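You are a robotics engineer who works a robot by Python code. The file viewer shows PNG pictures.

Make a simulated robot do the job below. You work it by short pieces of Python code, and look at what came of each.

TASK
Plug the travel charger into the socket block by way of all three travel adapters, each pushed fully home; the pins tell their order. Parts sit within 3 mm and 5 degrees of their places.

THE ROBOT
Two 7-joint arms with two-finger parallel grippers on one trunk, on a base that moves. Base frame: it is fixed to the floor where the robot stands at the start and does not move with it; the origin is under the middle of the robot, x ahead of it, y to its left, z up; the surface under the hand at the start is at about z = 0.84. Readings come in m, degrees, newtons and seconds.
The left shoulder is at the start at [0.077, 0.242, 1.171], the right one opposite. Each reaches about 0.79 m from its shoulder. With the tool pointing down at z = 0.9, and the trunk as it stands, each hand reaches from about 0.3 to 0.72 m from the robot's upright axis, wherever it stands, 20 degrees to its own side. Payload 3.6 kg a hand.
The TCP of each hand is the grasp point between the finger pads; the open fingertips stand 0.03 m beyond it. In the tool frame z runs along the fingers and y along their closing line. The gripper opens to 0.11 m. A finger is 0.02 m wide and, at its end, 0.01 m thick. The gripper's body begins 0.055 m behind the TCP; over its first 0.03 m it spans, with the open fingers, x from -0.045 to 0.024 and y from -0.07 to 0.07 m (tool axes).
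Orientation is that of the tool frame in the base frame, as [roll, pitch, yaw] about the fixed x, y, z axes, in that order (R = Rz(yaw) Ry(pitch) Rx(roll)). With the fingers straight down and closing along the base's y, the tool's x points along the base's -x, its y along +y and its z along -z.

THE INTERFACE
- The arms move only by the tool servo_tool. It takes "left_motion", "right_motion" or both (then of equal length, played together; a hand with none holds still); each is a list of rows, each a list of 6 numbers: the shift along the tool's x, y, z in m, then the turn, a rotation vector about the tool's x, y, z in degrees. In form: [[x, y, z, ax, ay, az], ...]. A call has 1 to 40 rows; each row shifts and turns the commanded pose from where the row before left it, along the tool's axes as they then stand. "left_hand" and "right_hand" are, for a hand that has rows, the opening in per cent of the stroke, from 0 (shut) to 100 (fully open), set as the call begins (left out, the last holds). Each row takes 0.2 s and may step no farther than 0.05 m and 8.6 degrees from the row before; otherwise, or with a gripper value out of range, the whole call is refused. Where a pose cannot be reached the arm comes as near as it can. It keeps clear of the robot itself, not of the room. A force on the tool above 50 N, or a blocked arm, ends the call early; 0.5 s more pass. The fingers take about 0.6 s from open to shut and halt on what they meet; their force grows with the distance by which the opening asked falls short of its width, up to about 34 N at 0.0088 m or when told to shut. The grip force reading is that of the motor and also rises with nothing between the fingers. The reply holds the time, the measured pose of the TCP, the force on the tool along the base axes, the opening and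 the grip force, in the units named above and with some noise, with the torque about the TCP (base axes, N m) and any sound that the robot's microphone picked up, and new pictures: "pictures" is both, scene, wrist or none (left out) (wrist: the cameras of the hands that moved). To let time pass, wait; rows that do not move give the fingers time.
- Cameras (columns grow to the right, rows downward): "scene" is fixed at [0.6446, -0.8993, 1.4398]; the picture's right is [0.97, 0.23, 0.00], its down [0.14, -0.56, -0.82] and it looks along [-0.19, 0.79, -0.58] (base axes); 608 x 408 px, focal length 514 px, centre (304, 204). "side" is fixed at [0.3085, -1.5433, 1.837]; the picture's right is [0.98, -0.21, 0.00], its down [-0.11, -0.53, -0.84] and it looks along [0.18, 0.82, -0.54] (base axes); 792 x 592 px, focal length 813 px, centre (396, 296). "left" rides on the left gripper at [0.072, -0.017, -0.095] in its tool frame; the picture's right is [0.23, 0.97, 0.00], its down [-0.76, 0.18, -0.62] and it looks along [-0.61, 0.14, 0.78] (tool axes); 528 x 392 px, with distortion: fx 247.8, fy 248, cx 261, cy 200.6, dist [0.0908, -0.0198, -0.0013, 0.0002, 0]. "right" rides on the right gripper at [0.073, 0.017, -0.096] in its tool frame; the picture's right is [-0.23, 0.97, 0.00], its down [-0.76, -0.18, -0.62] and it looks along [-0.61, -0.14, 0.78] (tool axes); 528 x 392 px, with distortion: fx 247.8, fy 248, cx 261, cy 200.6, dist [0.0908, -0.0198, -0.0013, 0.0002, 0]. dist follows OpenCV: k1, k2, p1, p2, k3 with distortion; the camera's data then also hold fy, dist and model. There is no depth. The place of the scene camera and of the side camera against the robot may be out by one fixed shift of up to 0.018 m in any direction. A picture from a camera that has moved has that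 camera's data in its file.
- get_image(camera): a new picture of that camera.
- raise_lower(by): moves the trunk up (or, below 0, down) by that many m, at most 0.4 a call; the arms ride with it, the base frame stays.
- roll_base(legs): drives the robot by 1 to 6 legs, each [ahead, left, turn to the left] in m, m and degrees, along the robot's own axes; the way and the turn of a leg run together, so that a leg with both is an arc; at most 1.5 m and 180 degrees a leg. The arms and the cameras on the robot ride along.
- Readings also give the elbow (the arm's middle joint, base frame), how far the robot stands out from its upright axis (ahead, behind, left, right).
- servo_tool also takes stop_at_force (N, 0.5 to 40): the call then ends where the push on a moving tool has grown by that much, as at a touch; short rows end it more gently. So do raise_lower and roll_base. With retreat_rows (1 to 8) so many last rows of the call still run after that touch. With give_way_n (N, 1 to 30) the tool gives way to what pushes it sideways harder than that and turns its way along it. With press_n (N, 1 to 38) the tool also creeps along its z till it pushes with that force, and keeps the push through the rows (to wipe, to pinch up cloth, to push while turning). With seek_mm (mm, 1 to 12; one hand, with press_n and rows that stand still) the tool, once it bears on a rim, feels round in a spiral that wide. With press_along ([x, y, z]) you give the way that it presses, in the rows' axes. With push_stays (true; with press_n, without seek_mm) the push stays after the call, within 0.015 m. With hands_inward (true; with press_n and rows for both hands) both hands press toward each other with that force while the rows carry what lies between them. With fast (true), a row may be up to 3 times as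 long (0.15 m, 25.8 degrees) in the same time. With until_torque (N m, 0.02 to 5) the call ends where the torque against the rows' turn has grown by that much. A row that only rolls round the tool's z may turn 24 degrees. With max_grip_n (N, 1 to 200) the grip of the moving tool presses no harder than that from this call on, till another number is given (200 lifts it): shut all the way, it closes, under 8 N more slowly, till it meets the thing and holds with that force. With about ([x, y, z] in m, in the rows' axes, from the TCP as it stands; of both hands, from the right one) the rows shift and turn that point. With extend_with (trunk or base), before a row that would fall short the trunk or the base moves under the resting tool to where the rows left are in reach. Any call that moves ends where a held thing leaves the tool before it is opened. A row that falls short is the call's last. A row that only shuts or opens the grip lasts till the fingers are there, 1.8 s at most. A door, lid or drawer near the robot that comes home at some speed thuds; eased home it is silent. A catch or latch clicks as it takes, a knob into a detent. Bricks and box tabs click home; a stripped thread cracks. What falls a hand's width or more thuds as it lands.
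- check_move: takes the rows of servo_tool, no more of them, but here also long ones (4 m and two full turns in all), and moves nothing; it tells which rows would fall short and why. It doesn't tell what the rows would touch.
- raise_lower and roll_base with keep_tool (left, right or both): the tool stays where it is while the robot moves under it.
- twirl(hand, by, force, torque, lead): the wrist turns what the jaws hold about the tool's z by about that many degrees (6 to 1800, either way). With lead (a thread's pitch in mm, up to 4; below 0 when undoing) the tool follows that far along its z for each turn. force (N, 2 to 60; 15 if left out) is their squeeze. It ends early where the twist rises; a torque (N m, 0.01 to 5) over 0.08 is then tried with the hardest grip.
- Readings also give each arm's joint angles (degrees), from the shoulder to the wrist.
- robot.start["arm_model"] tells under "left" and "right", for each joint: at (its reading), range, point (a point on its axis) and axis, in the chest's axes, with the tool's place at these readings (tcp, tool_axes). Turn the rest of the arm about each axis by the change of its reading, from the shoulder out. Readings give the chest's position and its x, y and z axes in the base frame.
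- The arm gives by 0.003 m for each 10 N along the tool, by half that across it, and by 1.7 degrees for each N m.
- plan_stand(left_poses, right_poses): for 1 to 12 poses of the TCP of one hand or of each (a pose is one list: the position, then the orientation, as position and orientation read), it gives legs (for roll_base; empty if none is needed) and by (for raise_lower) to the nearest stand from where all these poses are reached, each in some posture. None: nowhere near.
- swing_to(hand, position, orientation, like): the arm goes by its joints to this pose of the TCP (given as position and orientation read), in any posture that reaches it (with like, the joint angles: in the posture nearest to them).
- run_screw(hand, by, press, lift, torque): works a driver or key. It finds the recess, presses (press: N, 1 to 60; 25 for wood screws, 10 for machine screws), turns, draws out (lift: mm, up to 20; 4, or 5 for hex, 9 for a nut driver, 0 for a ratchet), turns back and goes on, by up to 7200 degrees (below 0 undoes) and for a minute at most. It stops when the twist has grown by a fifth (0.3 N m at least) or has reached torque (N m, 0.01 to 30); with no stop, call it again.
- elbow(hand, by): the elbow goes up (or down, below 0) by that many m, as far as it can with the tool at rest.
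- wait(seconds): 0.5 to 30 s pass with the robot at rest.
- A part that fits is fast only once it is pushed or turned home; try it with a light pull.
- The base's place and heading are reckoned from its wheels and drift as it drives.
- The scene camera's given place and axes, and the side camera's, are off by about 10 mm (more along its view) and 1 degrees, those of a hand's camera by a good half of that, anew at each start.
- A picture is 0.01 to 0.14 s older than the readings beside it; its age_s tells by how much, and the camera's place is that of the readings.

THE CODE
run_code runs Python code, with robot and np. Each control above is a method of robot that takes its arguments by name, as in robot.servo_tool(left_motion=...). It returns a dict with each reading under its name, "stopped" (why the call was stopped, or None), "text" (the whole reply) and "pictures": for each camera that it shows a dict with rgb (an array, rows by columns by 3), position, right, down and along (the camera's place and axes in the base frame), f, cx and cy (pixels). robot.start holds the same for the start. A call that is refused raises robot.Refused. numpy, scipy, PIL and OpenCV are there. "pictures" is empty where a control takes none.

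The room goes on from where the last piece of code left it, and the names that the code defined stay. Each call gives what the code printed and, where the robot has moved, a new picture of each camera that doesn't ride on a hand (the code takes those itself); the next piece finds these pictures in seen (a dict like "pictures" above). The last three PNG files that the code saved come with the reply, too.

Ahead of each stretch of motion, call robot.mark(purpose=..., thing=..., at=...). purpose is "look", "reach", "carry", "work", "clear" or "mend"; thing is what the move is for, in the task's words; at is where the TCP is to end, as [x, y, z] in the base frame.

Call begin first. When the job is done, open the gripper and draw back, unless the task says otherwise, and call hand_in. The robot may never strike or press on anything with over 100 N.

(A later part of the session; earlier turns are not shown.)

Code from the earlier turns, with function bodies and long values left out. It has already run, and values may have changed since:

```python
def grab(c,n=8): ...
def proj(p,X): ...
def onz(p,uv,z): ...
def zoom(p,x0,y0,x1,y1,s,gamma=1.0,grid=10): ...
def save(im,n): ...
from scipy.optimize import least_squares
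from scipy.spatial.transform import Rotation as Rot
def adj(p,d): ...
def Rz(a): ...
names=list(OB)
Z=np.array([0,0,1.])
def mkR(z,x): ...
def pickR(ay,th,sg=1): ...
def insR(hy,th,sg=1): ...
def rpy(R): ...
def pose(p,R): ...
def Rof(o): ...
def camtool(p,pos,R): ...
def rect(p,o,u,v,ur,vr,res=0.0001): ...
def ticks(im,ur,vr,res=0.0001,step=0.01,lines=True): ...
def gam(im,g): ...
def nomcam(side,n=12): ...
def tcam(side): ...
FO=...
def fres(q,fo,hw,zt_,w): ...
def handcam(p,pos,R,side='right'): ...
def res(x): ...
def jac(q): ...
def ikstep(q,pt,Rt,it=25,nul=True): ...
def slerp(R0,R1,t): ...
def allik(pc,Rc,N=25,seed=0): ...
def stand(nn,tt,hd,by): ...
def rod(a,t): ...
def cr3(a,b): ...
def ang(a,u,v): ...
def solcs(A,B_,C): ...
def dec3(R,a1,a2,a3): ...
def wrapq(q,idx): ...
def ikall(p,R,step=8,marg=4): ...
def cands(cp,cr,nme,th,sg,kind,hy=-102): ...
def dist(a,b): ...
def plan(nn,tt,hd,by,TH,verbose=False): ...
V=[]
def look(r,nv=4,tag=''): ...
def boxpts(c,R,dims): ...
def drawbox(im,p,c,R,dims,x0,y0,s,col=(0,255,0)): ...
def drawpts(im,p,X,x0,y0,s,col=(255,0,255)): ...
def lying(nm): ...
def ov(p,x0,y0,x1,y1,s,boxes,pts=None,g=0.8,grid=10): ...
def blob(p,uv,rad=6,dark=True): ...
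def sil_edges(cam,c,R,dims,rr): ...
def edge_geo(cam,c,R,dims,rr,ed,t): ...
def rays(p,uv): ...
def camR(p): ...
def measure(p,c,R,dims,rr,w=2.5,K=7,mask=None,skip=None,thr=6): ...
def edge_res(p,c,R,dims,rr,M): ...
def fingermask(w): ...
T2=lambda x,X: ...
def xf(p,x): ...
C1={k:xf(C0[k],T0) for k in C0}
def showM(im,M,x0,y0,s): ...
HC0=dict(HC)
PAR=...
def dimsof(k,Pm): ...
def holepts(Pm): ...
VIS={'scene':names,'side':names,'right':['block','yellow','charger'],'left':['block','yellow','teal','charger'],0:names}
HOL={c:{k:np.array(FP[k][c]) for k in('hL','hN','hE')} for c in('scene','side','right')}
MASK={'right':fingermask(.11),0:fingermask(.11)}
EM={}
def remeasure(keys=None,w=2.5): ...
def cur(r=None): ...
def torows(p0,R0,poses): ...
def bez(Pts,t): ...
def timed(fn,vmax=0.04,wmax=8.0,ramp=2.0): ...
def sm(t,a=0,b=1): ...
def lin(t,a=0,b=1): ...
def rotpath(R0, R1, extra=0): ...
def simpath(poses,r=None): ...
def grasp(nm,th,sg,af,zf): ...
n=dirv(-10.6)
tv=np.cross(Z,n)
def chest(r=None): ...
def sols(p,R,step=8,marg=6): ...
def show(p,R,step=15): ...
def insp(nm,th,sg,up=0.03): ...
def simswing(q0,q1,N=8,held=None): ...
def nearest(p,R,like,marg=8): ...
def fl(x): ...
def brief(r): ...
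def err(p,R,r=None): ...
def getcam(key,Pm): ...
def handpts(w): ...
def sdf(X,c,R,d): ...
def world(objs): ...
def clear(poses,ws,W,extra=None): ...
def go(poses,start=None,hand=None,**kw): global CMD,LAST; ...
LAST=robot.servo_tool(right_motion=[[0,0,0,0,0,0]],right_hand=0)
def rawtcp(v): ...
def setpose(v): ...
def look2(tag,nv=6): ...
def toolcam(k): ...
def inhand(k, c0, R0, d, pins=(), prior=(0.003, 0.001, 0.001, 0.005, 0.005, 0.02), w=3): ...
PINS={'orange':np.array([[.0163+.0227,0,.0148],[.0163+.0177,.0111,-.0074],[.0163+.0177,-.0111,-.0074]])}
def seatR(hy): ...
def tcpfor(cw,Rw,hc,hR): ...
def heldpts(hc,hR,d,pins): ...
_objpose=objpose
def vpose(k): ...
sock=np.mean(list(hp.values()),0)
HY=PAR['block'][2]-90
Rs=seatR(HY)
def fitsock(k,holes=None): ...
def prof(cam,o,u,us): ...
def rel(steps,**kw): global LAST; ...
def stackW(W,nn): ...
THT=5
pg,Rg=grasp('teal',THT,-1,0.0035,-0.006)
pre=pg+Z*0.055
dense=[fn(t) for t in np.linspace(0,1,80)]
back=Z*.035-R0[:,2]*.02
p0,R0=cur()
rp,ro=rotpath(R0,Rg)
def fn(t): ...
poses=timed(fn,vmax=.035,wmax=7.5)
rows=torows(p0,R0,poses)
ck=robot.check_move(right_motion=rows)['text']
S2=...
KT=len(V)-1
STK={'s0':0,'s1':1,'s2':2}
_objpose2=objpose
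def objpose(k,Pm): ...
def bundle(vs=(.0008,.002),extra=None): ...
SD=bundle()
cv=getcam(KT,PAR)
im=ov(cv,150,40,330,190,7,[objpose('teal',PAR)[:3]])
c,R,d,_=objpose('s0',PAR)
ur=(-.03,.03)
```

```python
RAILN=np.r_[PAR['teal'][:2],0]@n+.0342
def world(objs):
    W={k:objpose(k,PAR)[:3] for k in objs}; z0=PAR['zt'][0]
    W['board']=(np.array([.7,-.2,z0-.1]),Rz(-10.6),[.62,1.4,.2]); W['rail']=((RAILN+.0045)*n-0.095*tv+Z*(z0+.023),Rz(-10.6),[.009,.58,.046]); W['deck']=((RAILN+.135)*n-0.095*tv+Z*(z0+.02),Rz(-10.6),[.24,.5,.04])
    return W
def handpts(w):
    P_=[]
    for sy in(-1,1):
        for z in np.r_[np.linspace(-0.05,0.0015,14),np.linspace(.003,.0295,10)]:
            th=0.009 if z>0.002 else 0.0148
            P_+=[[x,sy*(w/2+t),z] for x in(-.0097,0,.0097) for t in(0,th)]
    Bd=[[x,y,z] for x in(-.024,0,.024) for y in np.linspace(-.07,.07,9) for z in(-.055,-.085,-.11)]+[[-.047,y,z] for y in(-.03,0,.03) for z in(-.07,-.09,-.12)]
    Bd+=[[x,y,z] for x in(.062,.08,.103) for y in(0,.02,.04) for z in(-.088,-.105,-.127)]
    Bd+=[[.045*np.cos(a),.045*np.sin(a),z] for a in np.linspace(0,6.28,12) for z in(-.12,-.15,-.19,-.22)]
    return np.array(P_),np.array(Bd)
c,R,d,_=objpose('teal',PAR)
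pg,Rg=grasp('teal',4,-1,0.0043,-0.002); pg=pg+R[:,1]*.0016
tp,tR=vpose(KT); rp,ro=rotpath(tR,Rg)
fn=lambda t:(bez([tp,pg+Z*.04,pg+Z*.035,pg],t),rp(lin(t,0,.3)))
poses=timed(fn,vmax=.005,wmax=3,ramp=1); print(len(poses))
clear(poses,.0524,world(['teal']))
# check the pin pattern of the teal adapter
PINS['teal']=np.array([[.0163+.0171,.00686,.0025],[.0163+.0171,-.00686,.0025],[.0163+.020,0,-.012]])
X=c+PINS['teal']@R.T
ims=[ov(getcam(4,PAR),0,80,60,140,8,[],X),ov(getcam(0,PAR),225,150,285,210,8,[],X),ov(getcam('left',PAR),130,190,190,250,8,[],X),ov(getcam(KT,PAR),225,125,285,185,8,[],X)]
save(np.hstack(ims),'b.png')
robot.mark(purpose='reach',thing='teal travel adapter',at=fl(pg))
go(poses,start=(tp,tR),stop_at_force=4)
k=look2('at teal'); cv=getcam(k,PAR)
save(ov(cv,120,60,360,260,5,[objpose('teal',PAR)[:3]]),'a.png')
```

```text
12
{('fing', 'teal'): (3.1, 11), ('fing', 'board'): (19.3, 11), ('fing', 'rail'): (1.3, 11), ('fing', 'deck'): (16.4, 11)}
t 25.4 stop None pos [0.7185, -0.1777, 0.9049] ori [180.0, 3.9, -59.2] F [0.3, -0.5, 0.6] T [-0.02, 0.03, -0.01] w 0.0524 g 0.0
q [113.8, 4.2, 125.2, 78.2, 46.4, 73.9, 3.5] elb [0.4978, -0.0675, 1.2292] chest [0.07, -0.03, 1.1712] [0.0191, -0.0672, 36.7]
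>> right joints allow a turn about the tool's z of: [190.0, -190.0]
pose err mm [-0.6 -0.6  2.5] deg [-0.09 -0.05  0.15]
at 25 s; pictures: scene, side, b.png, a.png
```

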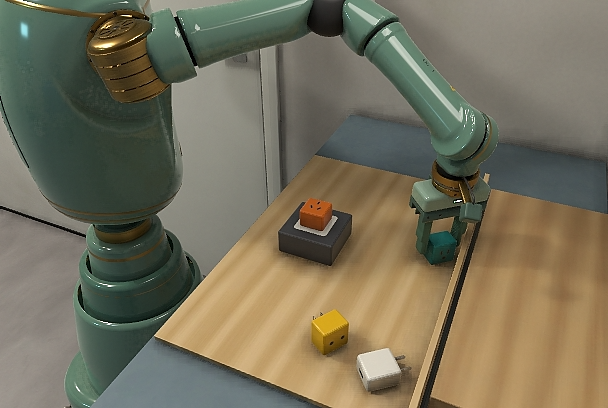

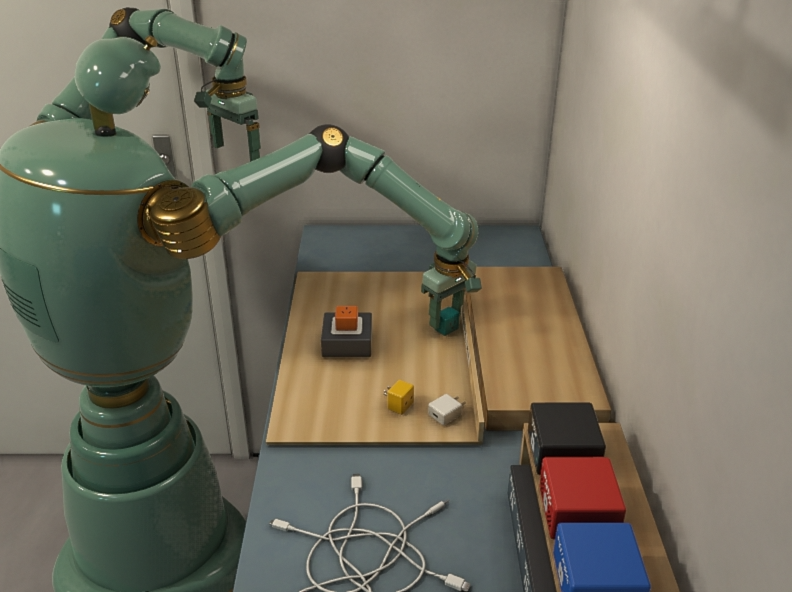

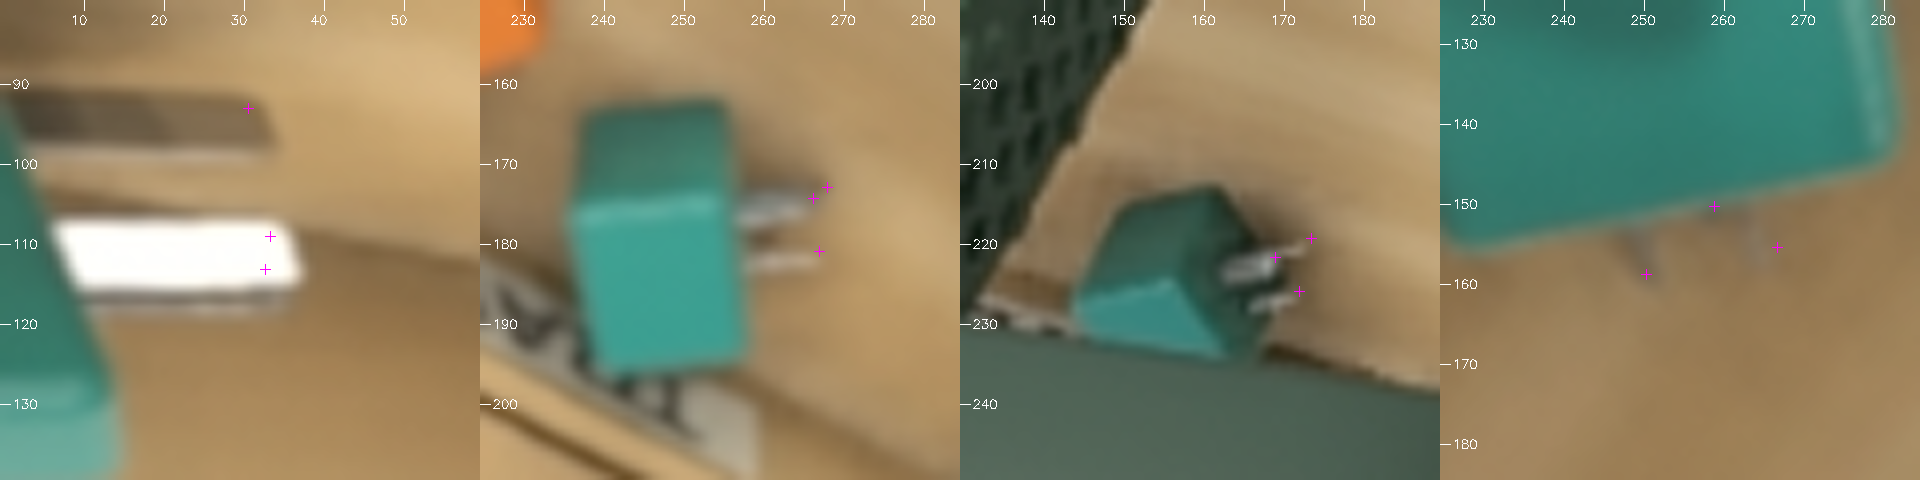

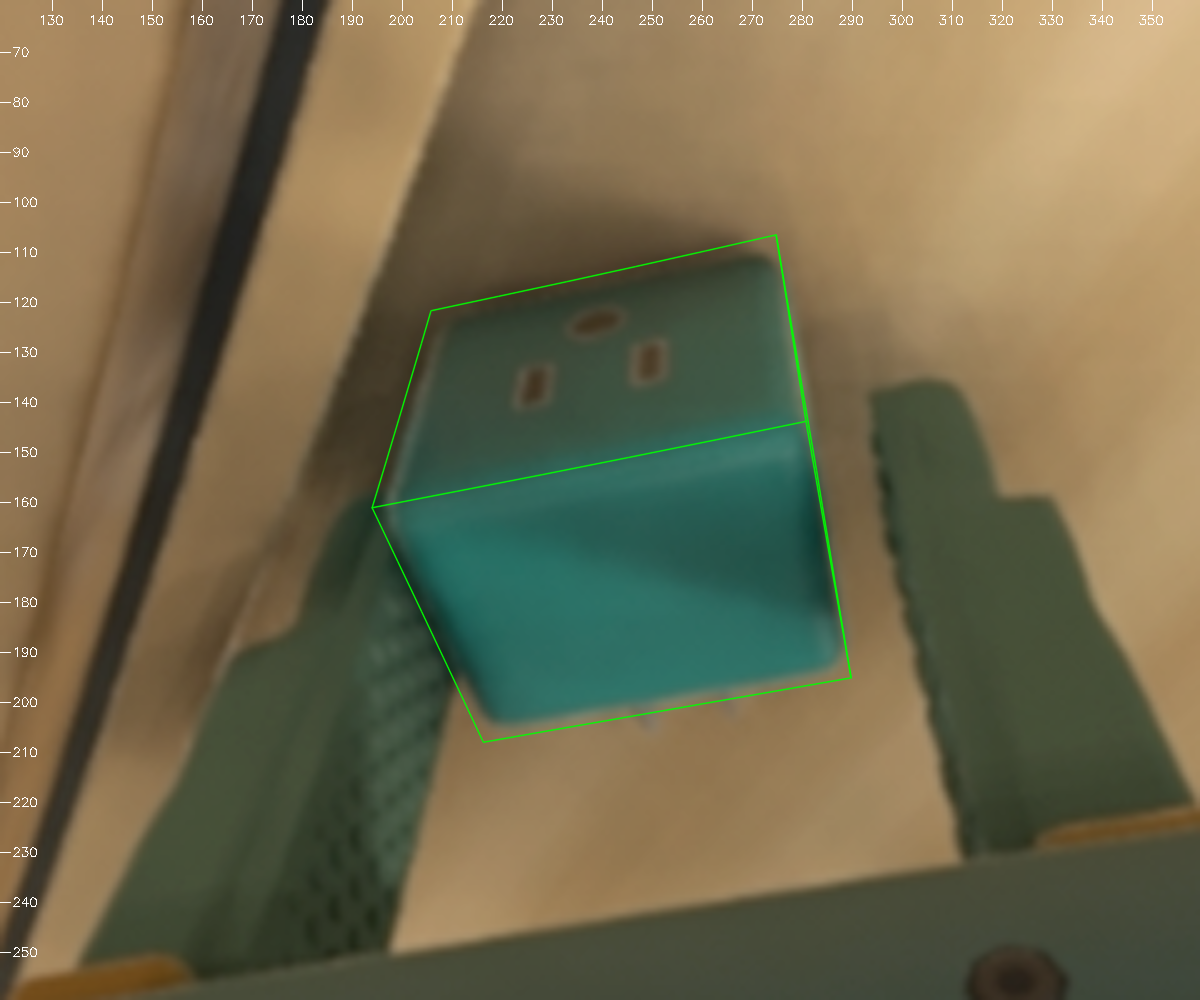

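```python
KT2=len(V)-1; VIS[KT2]=['teal']; MASK[KT2]=fingermask(.2)
remeasure([KT2],w=3); SD=bundle()
for k in ['he','fing','zt','dA','teal',('v',KT),('v',KT2)]: print(k,PAR[k],SD[k])
c,R,d,_=objpose('teal',PAR); tp,tR=vpose(KT2); print('tip rel part mm',R.T@(tp+.03*tR[:,2]-c)*1000,np.degrees(Rot.from_matrix(Rg@tR.T).as_rotvec()))
cv=getcam(KT2,PAR); print('rail',[round((onz(cv,uv,PAR['zt'][0]+.046)-c)@n,4) for uv in[(214,62),(202,100),(189,135),(177,165)]])
ur=(-.03,.03); save(ticks(rect(cv,c-R[:,0]*d[0]/2,R[:,1],-Z,ur,ur,.00006),ur,ur,.00006,step=.005),'a.png')
for dz,db,w in[(0,0,.0524),(.004,0,.048),(.008,0,.047),(.008,.0005,.047)]:
    clear([(tp-Z*dz+R[:,1]*db,tR)],w,world(['teal']))
```

```text
rms 0.32838538160675507 1460
he [-0.0002 -0.0001 -0.0017 -0.0012  0.0034 -0.0003] [0.0002 0.0002 0.0006 0.0012 0.0017 0.0016]
fing [0.0096 0.029 ] [0.0001 0.0006]
zt [0.853] [0.0007]
dA [0.0327 0.0429 0.0429 0.0033] [0.0002 0.0002 0.0003 0.0003]
teal [  0.7216  -0.1782 120.5911] [0.0004 0.0004 0.3911]
('v', 8) [-0.0005  0.0004 -0.0002  0.0002  0.0006 -0.0002] [0.0005 0.0004 0.0005 0.0019 0.0018 0.0016]
('v', 9) [ 0.0001 -0.0001 -0.0002 -0.0001 -0.      0.0001] [0.0004 0.0005 0.0005 0.002  0.002  0.002 ]
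tip rel part mm [ 3.9223  2.3781 -0.6514] [ 0.1261  0.1008 -0.1854]
rail [np.float64(0.0342), np.float64(0.0335), np.float64(0.0333), np.float64(0.0334)]
{('fing', 'teal'): (2.3, 0), ('fing', 'board'): (20.6, 0), ('fing', 'rail'): (2.6, 0), ('fing', 'deck'): (17.5, 0)}
{('fing', 'teal'): (0.1, 0), ('fing', 'board'): (16.6, 0), ('fing', 'rail'): (1.8, 0), ('fing', 'deck'): (17.5, 0)}
{('fing', 'teal'): (-0.4, 0), ('fing', 'board'): (12.6, 0), ('fing', 'rail'): (2.0, 0), ('fing', 'deck'): (17.2, 0)}
{('fing', 'teal'): (-0.9, 0), ('fing', 'board'): (12.6, 0), ('fing', 'rail'): (2.4, 0), ('fing', 'deck'): (17.6, 0)}
at 25 s; pictures: a.png
```

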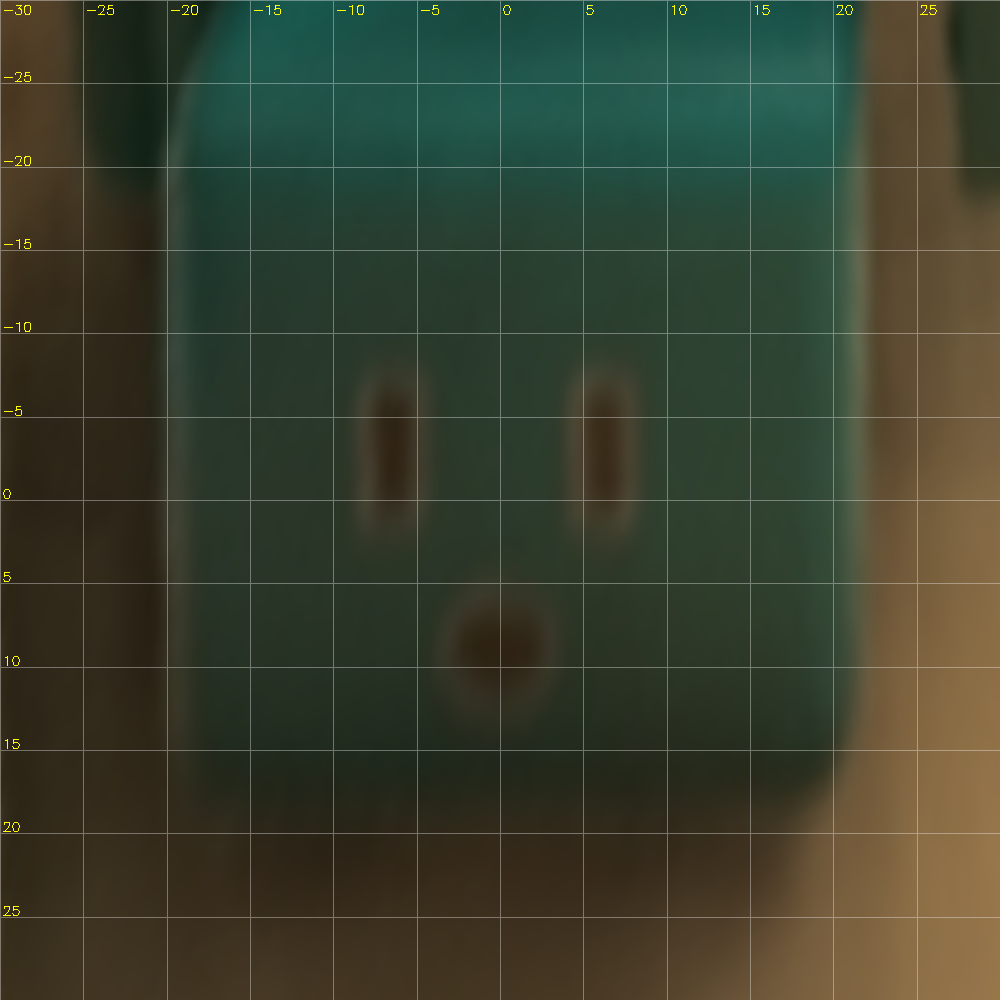

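```python
a_=R[:,0]
rel([-Z*.0005+a_*.0004,-Z*.003,-Z*.003,-Z*.0015],right_hand=43,stop_at_force=5)
if not LAST['stopped']:
    LAST=robot.servo_tool(right_motion=[[0,0,0,0,0,0]],right_hand=0); brief(LAST)
k=look2('hold teal'); KH=k
tp,tR=vpose(k); c,R,d,_=objpose('teal',PAR); hc0=tR.T@(c-tp); hc0[1]=0
hc,hR,M=inhand(k,hc0,tR.T@R,PAR['dA'],prior=(.003,.002,.001,.005,.005,.02)); print(hc,hR,'tip rel part',hR.T@([0,0,.029]-hc)*1000)
im=ov(toolcam(k),150,80,350,250,6,[(hc,hR,d)],hc+PINS['teal']@hR.T); showM(im,M,150,80,6); save(im,'a.png')
```

```text
t 26.9 stop None pos [0.7199, -0.1766, 0.8965] ori [179.9, 3.9, -59.2] F [-0.6, 0.6, 0.4] T [-0.02, 0.01, 0.01] w 0.0473 g 0.1
q [112.8, 4.3, 125.6, 77.6, 47.2, 73.4, 3.8] elb [0.5008, -0.0681, 1.2245] chest [0.07, -0.03, 1.1712] [0.0191, -0.0672, 36.7]
>> right joints allow a turn about the tool's z of: [190.0, -190.0]
moved mm [ 1.4  1.1 -8.4]
t 27.8 stop None pos [0.7196, -0.1765, 0.8969] ori [179.9, 3.7, -59.2] F [-1.0, -1.0, -0.2] T [-0.04, -0.03, 0.03] w 0.043 g 34.0
q [112.8, 4.3, 125.5, 77.6, 47.0, 73.6, 3.8] elb [0.5008, -0.0681, 1.2245] chest [0.0701, -0.03, 1.1712] [0.0191, -0.0672, 36.7]
>> right joints allow a turn about the tool's z of: [190.0, -190.0]
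inhand delta mm [-0.37 -0.01  0.12] deg [-0.04 -0.01  0.05]
[ 0.0037 -0.      0.0219] [[-0.9978 -0.0029 -0.0659]
 [-0.0031  1.      0.0028]
 [ 0.0659  0.003  -0.9978]] tip rel part [ 4.1309  0.0351 -6.8087]
at 28 s; pictures: scene, side, a.png
```

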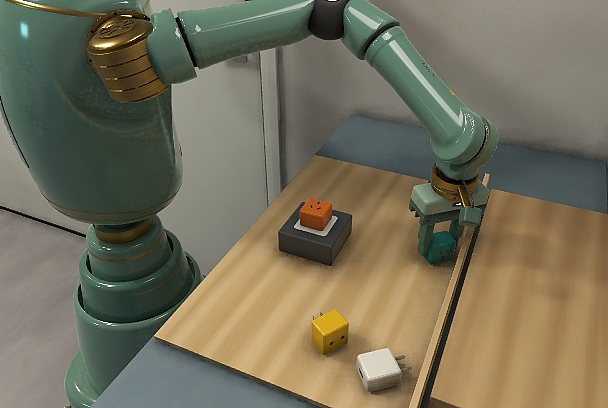

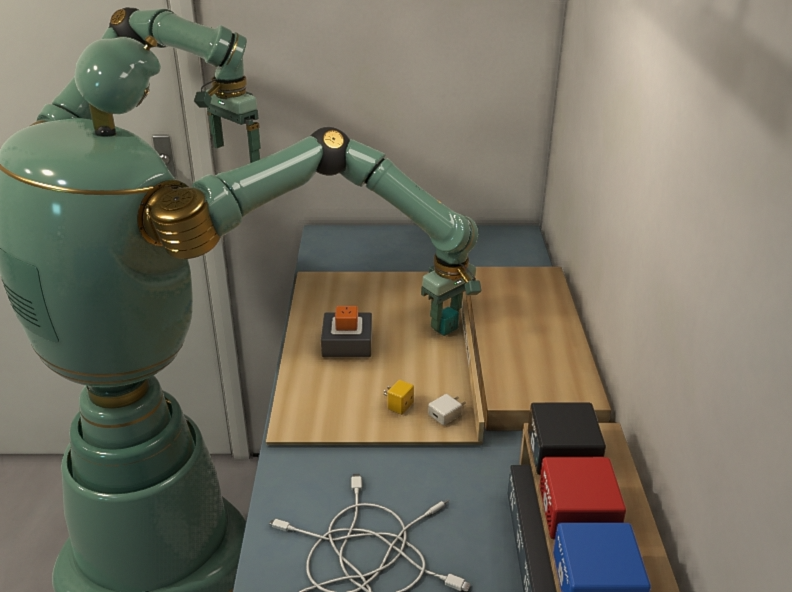

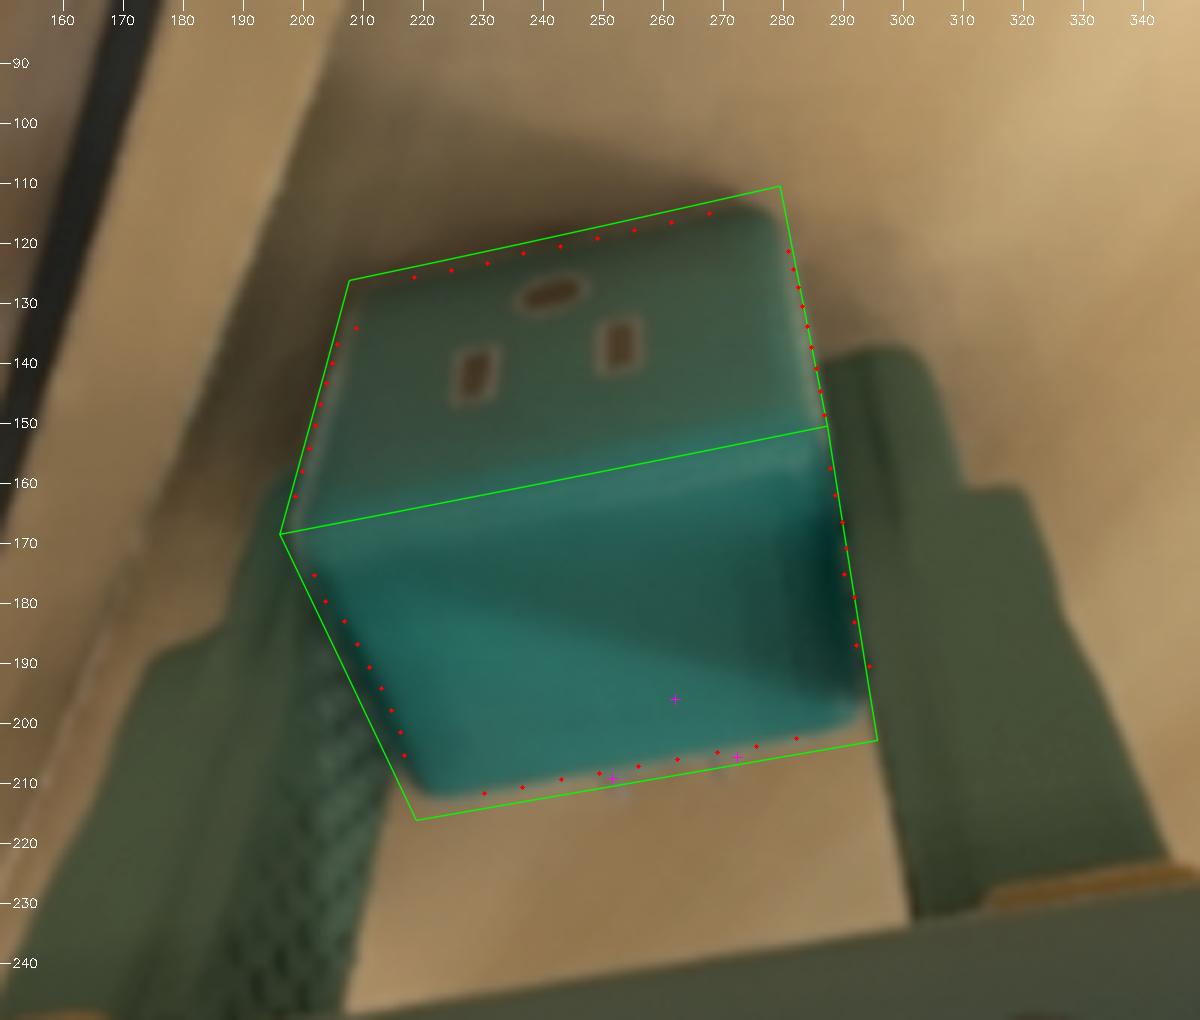

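```python
hp=holepts(PAR); c0s,Rs,dA,_=objpose('s0',PAR); c1s=objpose('s1',PAR)[0]; sock=c0s-Z*dA[0]/2; b_=Rs[:,1];h_=Rs[:,2]; print(c0s,c1s)
pseat,Rseat=tcpfor(c1s,Rs,hc,hR); ph=pseat+Z*.030
p0,R0=cur(); ca=p0+R0@hc; cb=ph+Rseat@hc
for ex in(0,):
    rp,ro=rotpath(R0,Rseat,ex); print(ro)
    def fn(t):
        R=rp(lin(t,.18,.93),lin(t,.12,.88)); return bez([ca,ca+Z*.12-n*.015,cb+Z*.09,cb+Z*.05,cb],t)-R@hc,R
    poses=timed(fn,vmax=.03,wmax=8); rows=torows(p0,R0,poses); print(len(rows))
    clear([fn(t) for t in np.linspace(0,1,100)],.043,world(['block','yellow','charger','s0']),heldpts(hc,hR,dA,PINS['teal'])); simpath(poses); print(robot.check_move(right_motion=rows)['text'])
clear([(pseat,Rseat)],.043,world(['block','yellow','charger','s0']))
```

```text
[ 0.5106 -0.1906  0.9156] [ 0.5106 -0.1906  0.9483]
-140.9818091181977
26
{('fing', 's0'): (32.4, 99), ('fing', 'board'): (13.7, 0), ('fing', 'rail'): (2.7, 0), ('fing', 'deck'): (18.0, 0), ('held', 's0'): (10.0, 99), ('held', 'board'): (0.2, 0), ('held', 'rail'): (8.1, 0), ('held', 'deck'): (23.1, 0)}
2 [115.  -3. 115.  87.  48.  85.  -5.] 0.0 [ 0.48 -0.04  1.24]
5 [124.  -5. 115.  99.  48.  87. -37.] 0.0 [ 0.46 -0.04  1.29]
8 [134.  -2. 116. 111.  48.  90. -70.] 0.0 [ 0.45 -0.06  1.34]
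11 [ 141.    3.  116.  120.   47.   96. -103.] 0.0 [ 0.45 -0.1   1.37]
14 [ 148.   11.  116.  126.   44.   99. -134.] 0.0 [ 0.45 -0.16  1.39]
17 [ 159.   25.  117.  129.   42.   94. -159.] 0.0 [ 0.44 -0.25  1.39]
19 [ 168.   37.  116.  128.   39.   86. -170.] 0.0112 [ 0.43 -0.32  1.38]
20 [ 168.   42.  115.  128.   38.   84. -170.] 0.0714 [ 0.44 -0.34  1.36]
21 [ 168.   47.  112.  128.   36.   83. -170.] 0.1345 [ 0.44 -0.36  1.34]
22 [ 168.   51.  108.  128.   35.   83. -170.] 0.2006 [ 0.44 -0.38  1.33]
23 [ 168.   56.  105.  127.   35.   86. -170.] 0.2635 [ 0.44 -0.39  1.31]
24 [ 168.   62.  104.  124.   33.   89. -170.] 0.2795 [ 0.44 -0.41  1.28]
25 [ 168.   63.  105.  123.   33.   89. -170.] 0.2774 [ 0.44 -0.42  1.27]
right hand would fall short: row 21, 22, 23, 24, 25 (row 21: joint 1, 7 at its end (1 is at the shoulder); short by 0.005 m and 6.0 degrees; another posture of the arm reaches the last pose; with extend_with the robot looks for a place from which the rows are in reach)
{('fing', 'block'): (35.6, 0), ('fing', 's0'): (2.4, 0), ('body', 'block'): (39.9, 0)}
at 28 s; pictures: scene, side
```

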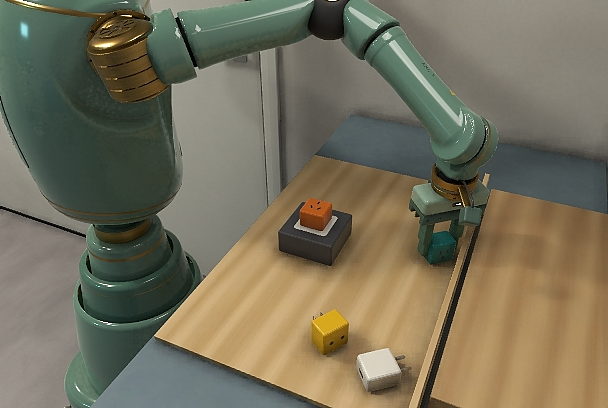

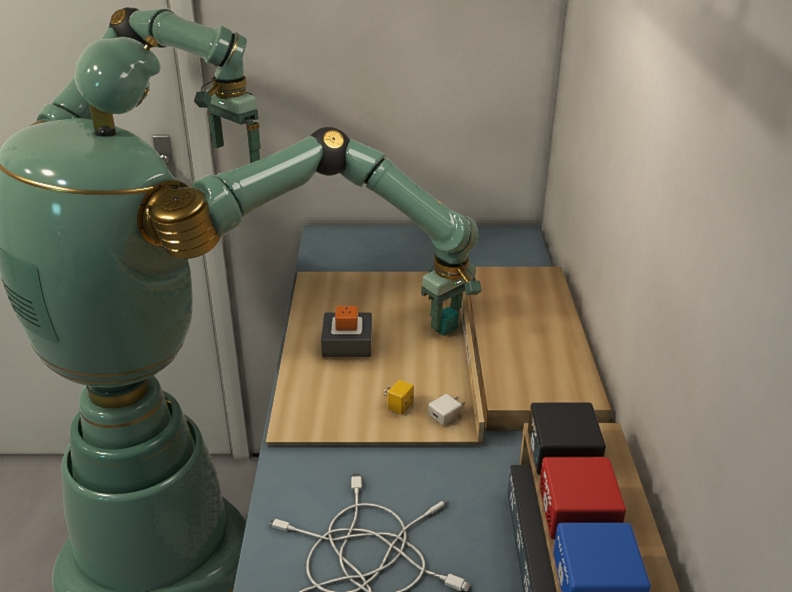

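```python
rp,ro=rotpath(R0,Rseat,1); print(ro)
def fn(t):
    R=rp(lin(t,.22,.95),lin(t,.11,.9)); return bez([ca,ca+Z*.13-n*.015,cb+Z*.07,cb+Z*.05,cb],t)-R@hc,R
poses=timed(fn,vmax=.03,wmax=8.3); rows=torows(p0,R0,poses); print(len(rows),np.abs([np.linalg.norm(r[3:]) for r in rows]).max())
dense=[fn(t) for t in np.linspace(0,1,100)]
clear(dense,.043,world(['block','yellow','charger','s0']),heldpts(hc,hR,dA,PINS['teal'])); clear(dense[11:],.043,world([]),heldpts(hc,hR,dA,PINS['teal'])); simpath(poses); print(robot.check_move(right_motion=rows)['text'])
```

```text
219.0181908818023
34 8.05821326142595
{('fing', 's0'): (32.4, 99), ('fing', 'board'): (13.7, 0), ('fing', 'rail'): (2.7, 0), ('fing', 'deck'): (18.0, 0), ('held', 's0'): (10.0, 99), ('held', 'board'): (0.2, 0), ('held', 'rail'): (8.1, 0), ('held', 'deck'): (23.1, 0)}
{('fing', 'rail'): (32.4, 0), ('held', 'rail'): (26.4, 0)}
2 [114.  -3. 115.  86.  49.  85.  -4.] 0.0 [ 0.48 -0.04  1.24]
5 [114.  -9. 107.  93.  49.  94.  12.] 0.0 [ 0.46 -0.01  1.24]
8 [117. -10. 105. 102.  49. 101.  23.] 0.0 [ 0.45 -0.01  1.26]
11 [122.  -8. 105. 111.  49. 107.  34.] 0.0 [ 0.45 -0.02  1.28]
14 [126.  -5. 106. 118.  47. 113.  45.] 0.0 [ 0.46 -0.04  1.3 ]
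17 [131.   0. 107. 123.  43. 118.  56.] 0.0 [ 0.47 -0.07  1.32]
20 [134.   7. 110. 127.  40. 121.  69.] 0.0 [ 0.48 -0.11  1.34]
23 [137.  16. 112. 128.  37. 124.  82.] 0.0 [ 0.49 -0.16  1.34]
26 [138.  25. 116. 128.  33. 126.  97.] 0.0 [ 0.5  -0.21  1.33]
29 [139.  35. 121. 126.  30. 128. 113.] 0.0 [ 0.51 -0.25  1.31]
32 [138.  49. 129. 120.  27. 128. 124.] 0.0 [ 0.51 -0.32  1.27]
33 [137.  50. 131. 119.  28. 126. 126.] 0.0 [ 0.51 -0.32  1.27]
every row is in reach
at 28 s; pictures: scene, side
```

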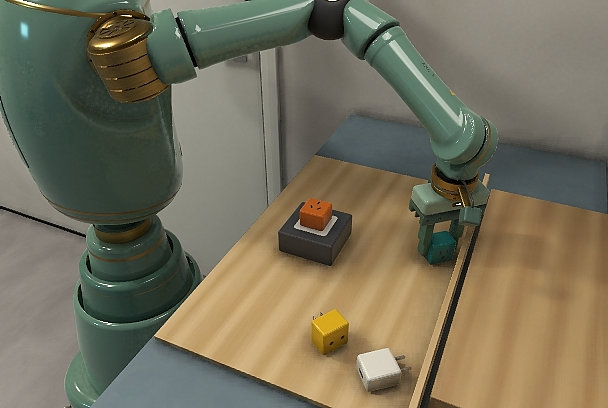

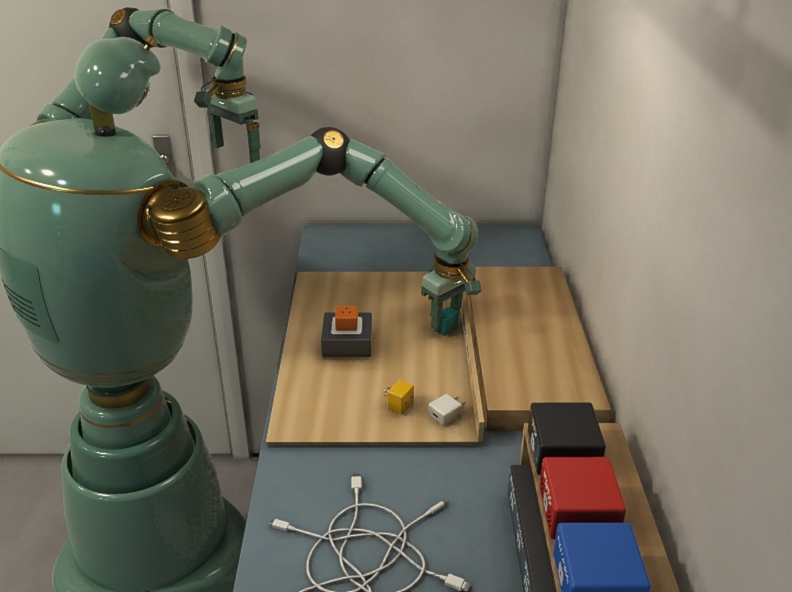

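```python
robot.mark(purpose='carry',thing='teal travel adapter to the orange adapter',at=fl(pseat))
go(poses)
k=look2('hover teal'); cv=getcam(k,PAR); KV=k
cw=V[k]['tp']+V[k]['tR']@hc;Rw=V[k]['tR']@hR
SOCK={'s0':np.array([[-.01635,.00686,.0025],[-.01635,-.00686,.0025],[-.01635,0,-.012]])}
save(ov(cv,150,90,370,270,6,[objpose('s0',PAR)[:3],(cw,Rw,dA)],list(c0s+SOCK['s0']@Rs.T)),'a.png')
save(zoom(cv,0,0,528,300,3,0.8,50),'b.png')
```

```text
t 35.1 stop None pos [0.5065, -0.2117, 0.9751] ori [-179.3, -86.4, 78.5] F [0.3, 1.0, -0.1] T [0.0, -0.01, 0.02] w 0.043 g 34.0
q [127.4, 44.9, 132.5, 118.6, 21.2, 141.2, 113.1] elb [0.5231, -0.2839, 1.2453] chest [0.0687, -0.0306, 1.1729] [0.0191, -0.0671, 36.7]
>> right joints allow a turn about the tool's z of: [80.0, -320.0]
pose err mm [-0.1  0.7 -1. ] deg [ 0.22  0.18 -0.11]
at 35 s; pictures: scene, side, a.png, b.png
```

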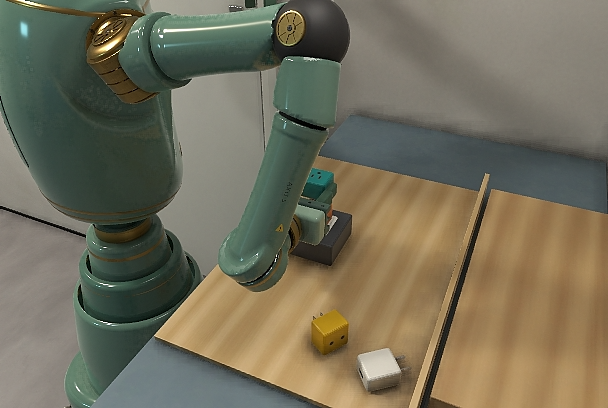

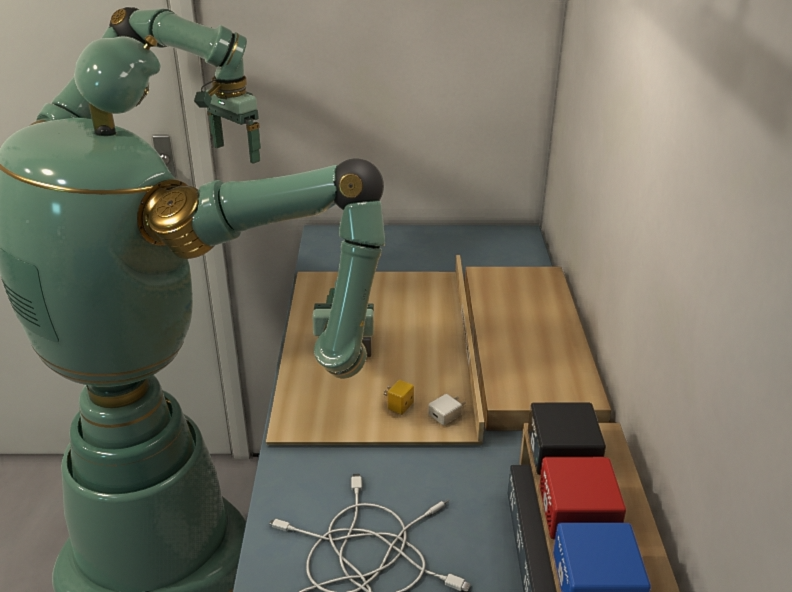

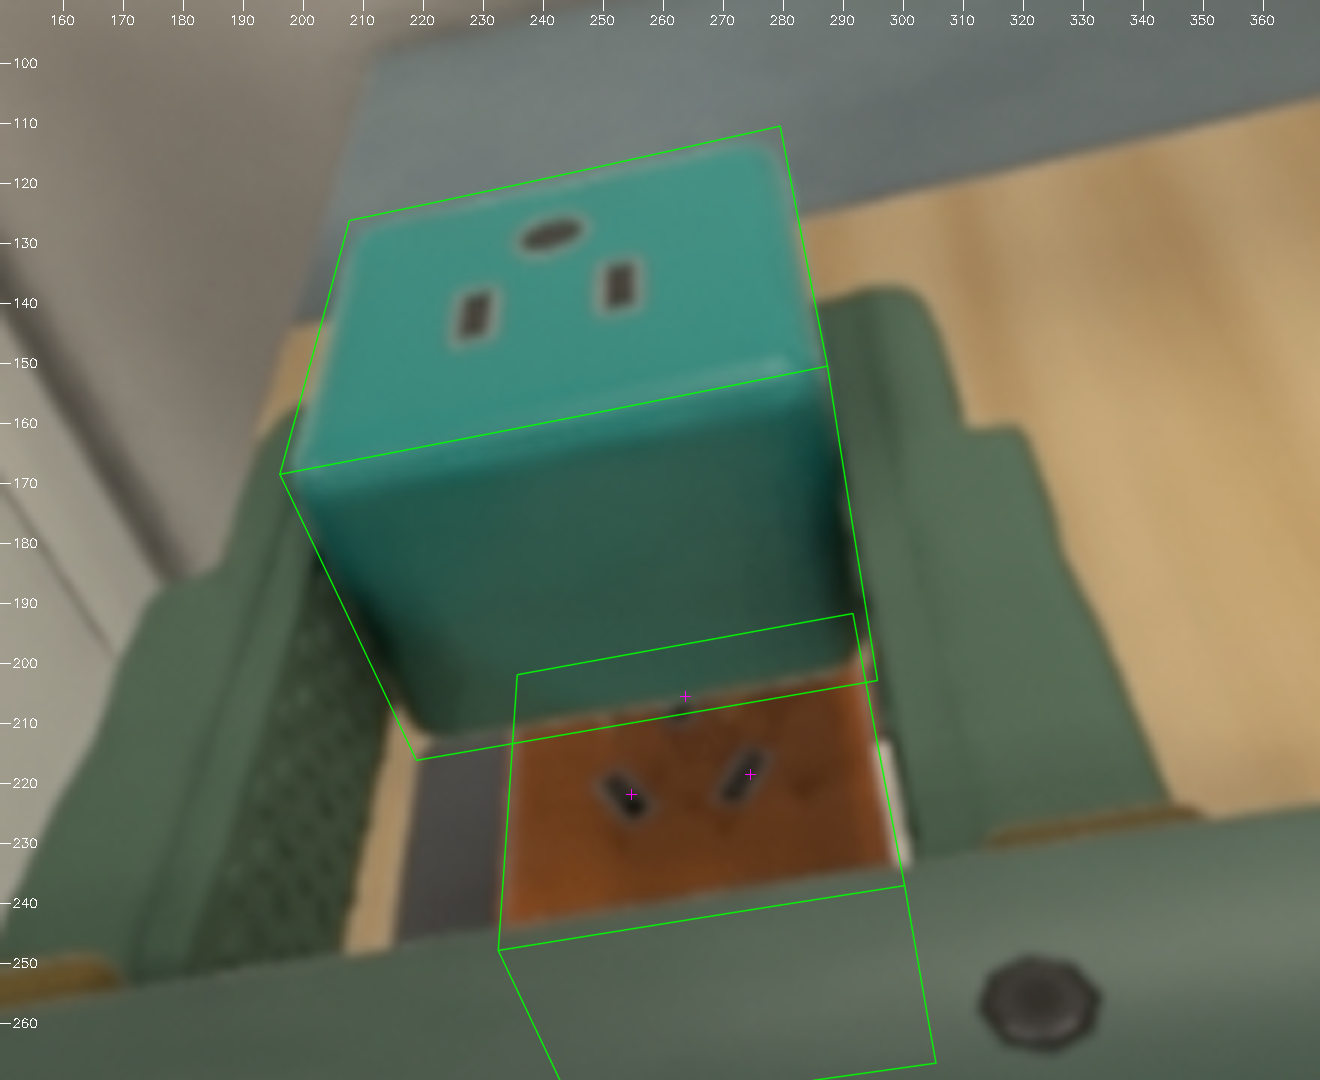

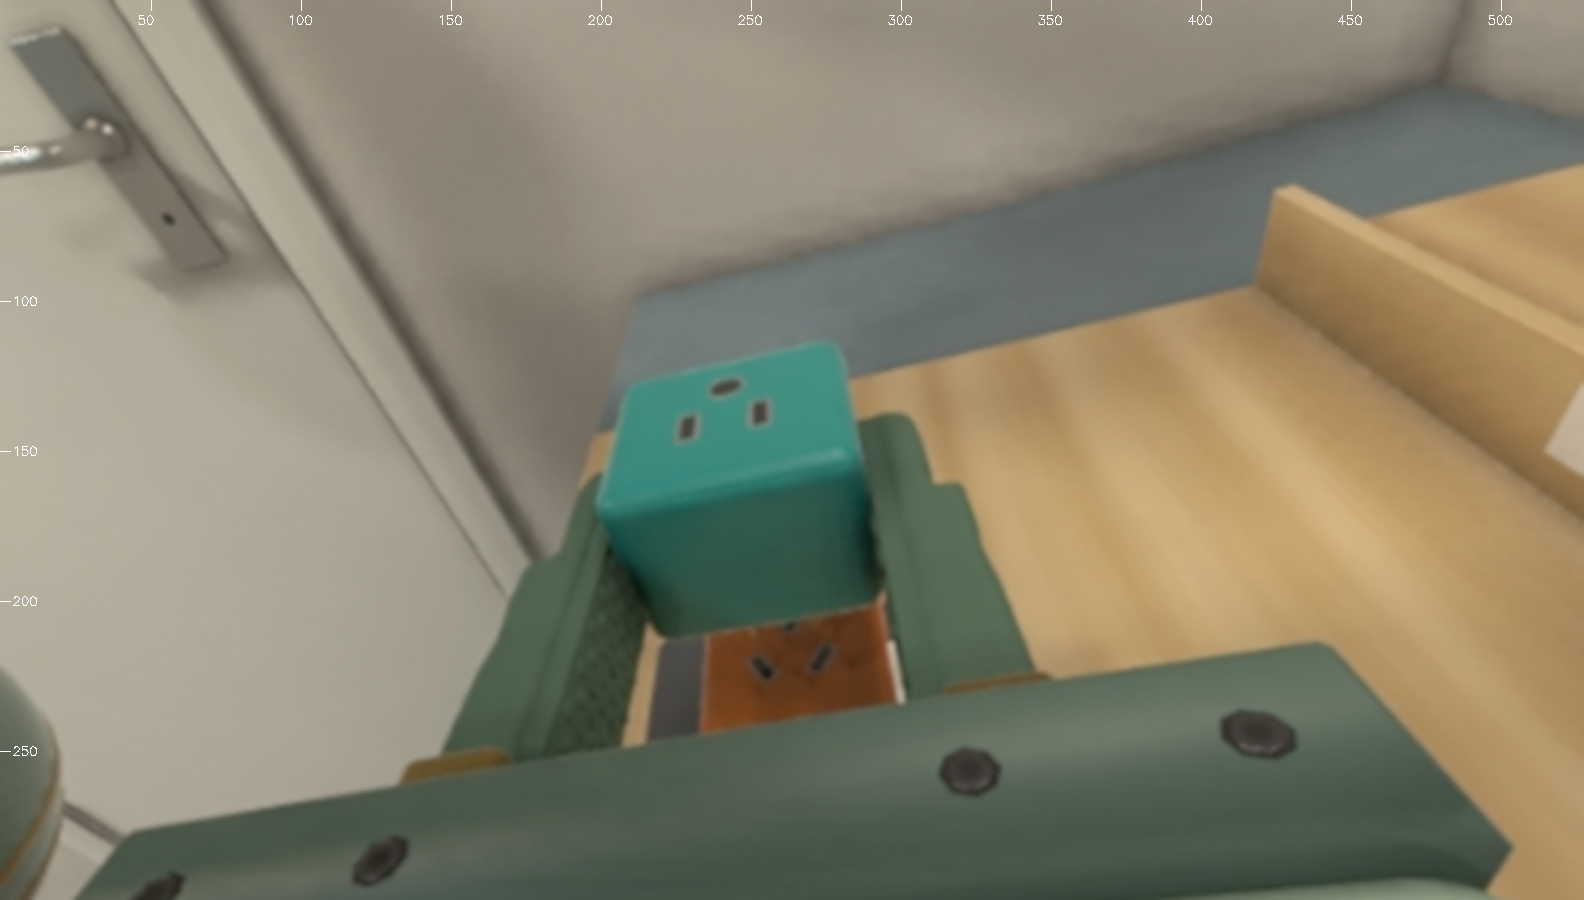

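```python
c,R,d,_=objpose('teal',PAR); ur=(-.0,.045);vr=(-.03,.03)
save(np.hstack([ticks(gam(rect(getcam(kk,PAR),c+R[:,1]*bb,R[:,0],-Z,ur,vr),.8),ur,vr,step=.005) for kk,bb in((4,.0215),(4,.00686),(4,0))]),'a.png')
hc2,hR2,M=inhand(KV,hc,hR,PAR['dA'],prior=(.003,.002,.003,.005,.005,.02))
cv=getcam(KV,PAR); ur=(-.03,.03)
cw=V[KV]['tp']+V[KV]['tR']@hc2;Rw=V[KV]['tR']@hR2
save(np.hstack([ticks(gam(rect(cv,c0s+Z*dA[0]/2,b_,h_,ur,ur,.00007),.7),ur,ur,.00007,step=.005),ticks(rect(cv,cw-Rw[:,0]*dA[0]/2,Rw[:,1],Rw[:,2],ur,ur,.00007),ur,ur,.00007,step=.005)]),'b.png')
print('teal rel seat (a,b,h)',Rs.T@(cw-c1s)*1000,np.degrees(Rot.from_matrix(Rs.T@Rw).as_rotvec()))
```

```text
inhand delta mm [-0.23 -0.26  0.27] deg [-0.04 -0.03  0.26]
teal rel seat (a,b,h) [-29.1774   0.5646   0.1303] [0.0561 0.1182 0.0849]
at 35 s; pictures: a.png, b.png
```

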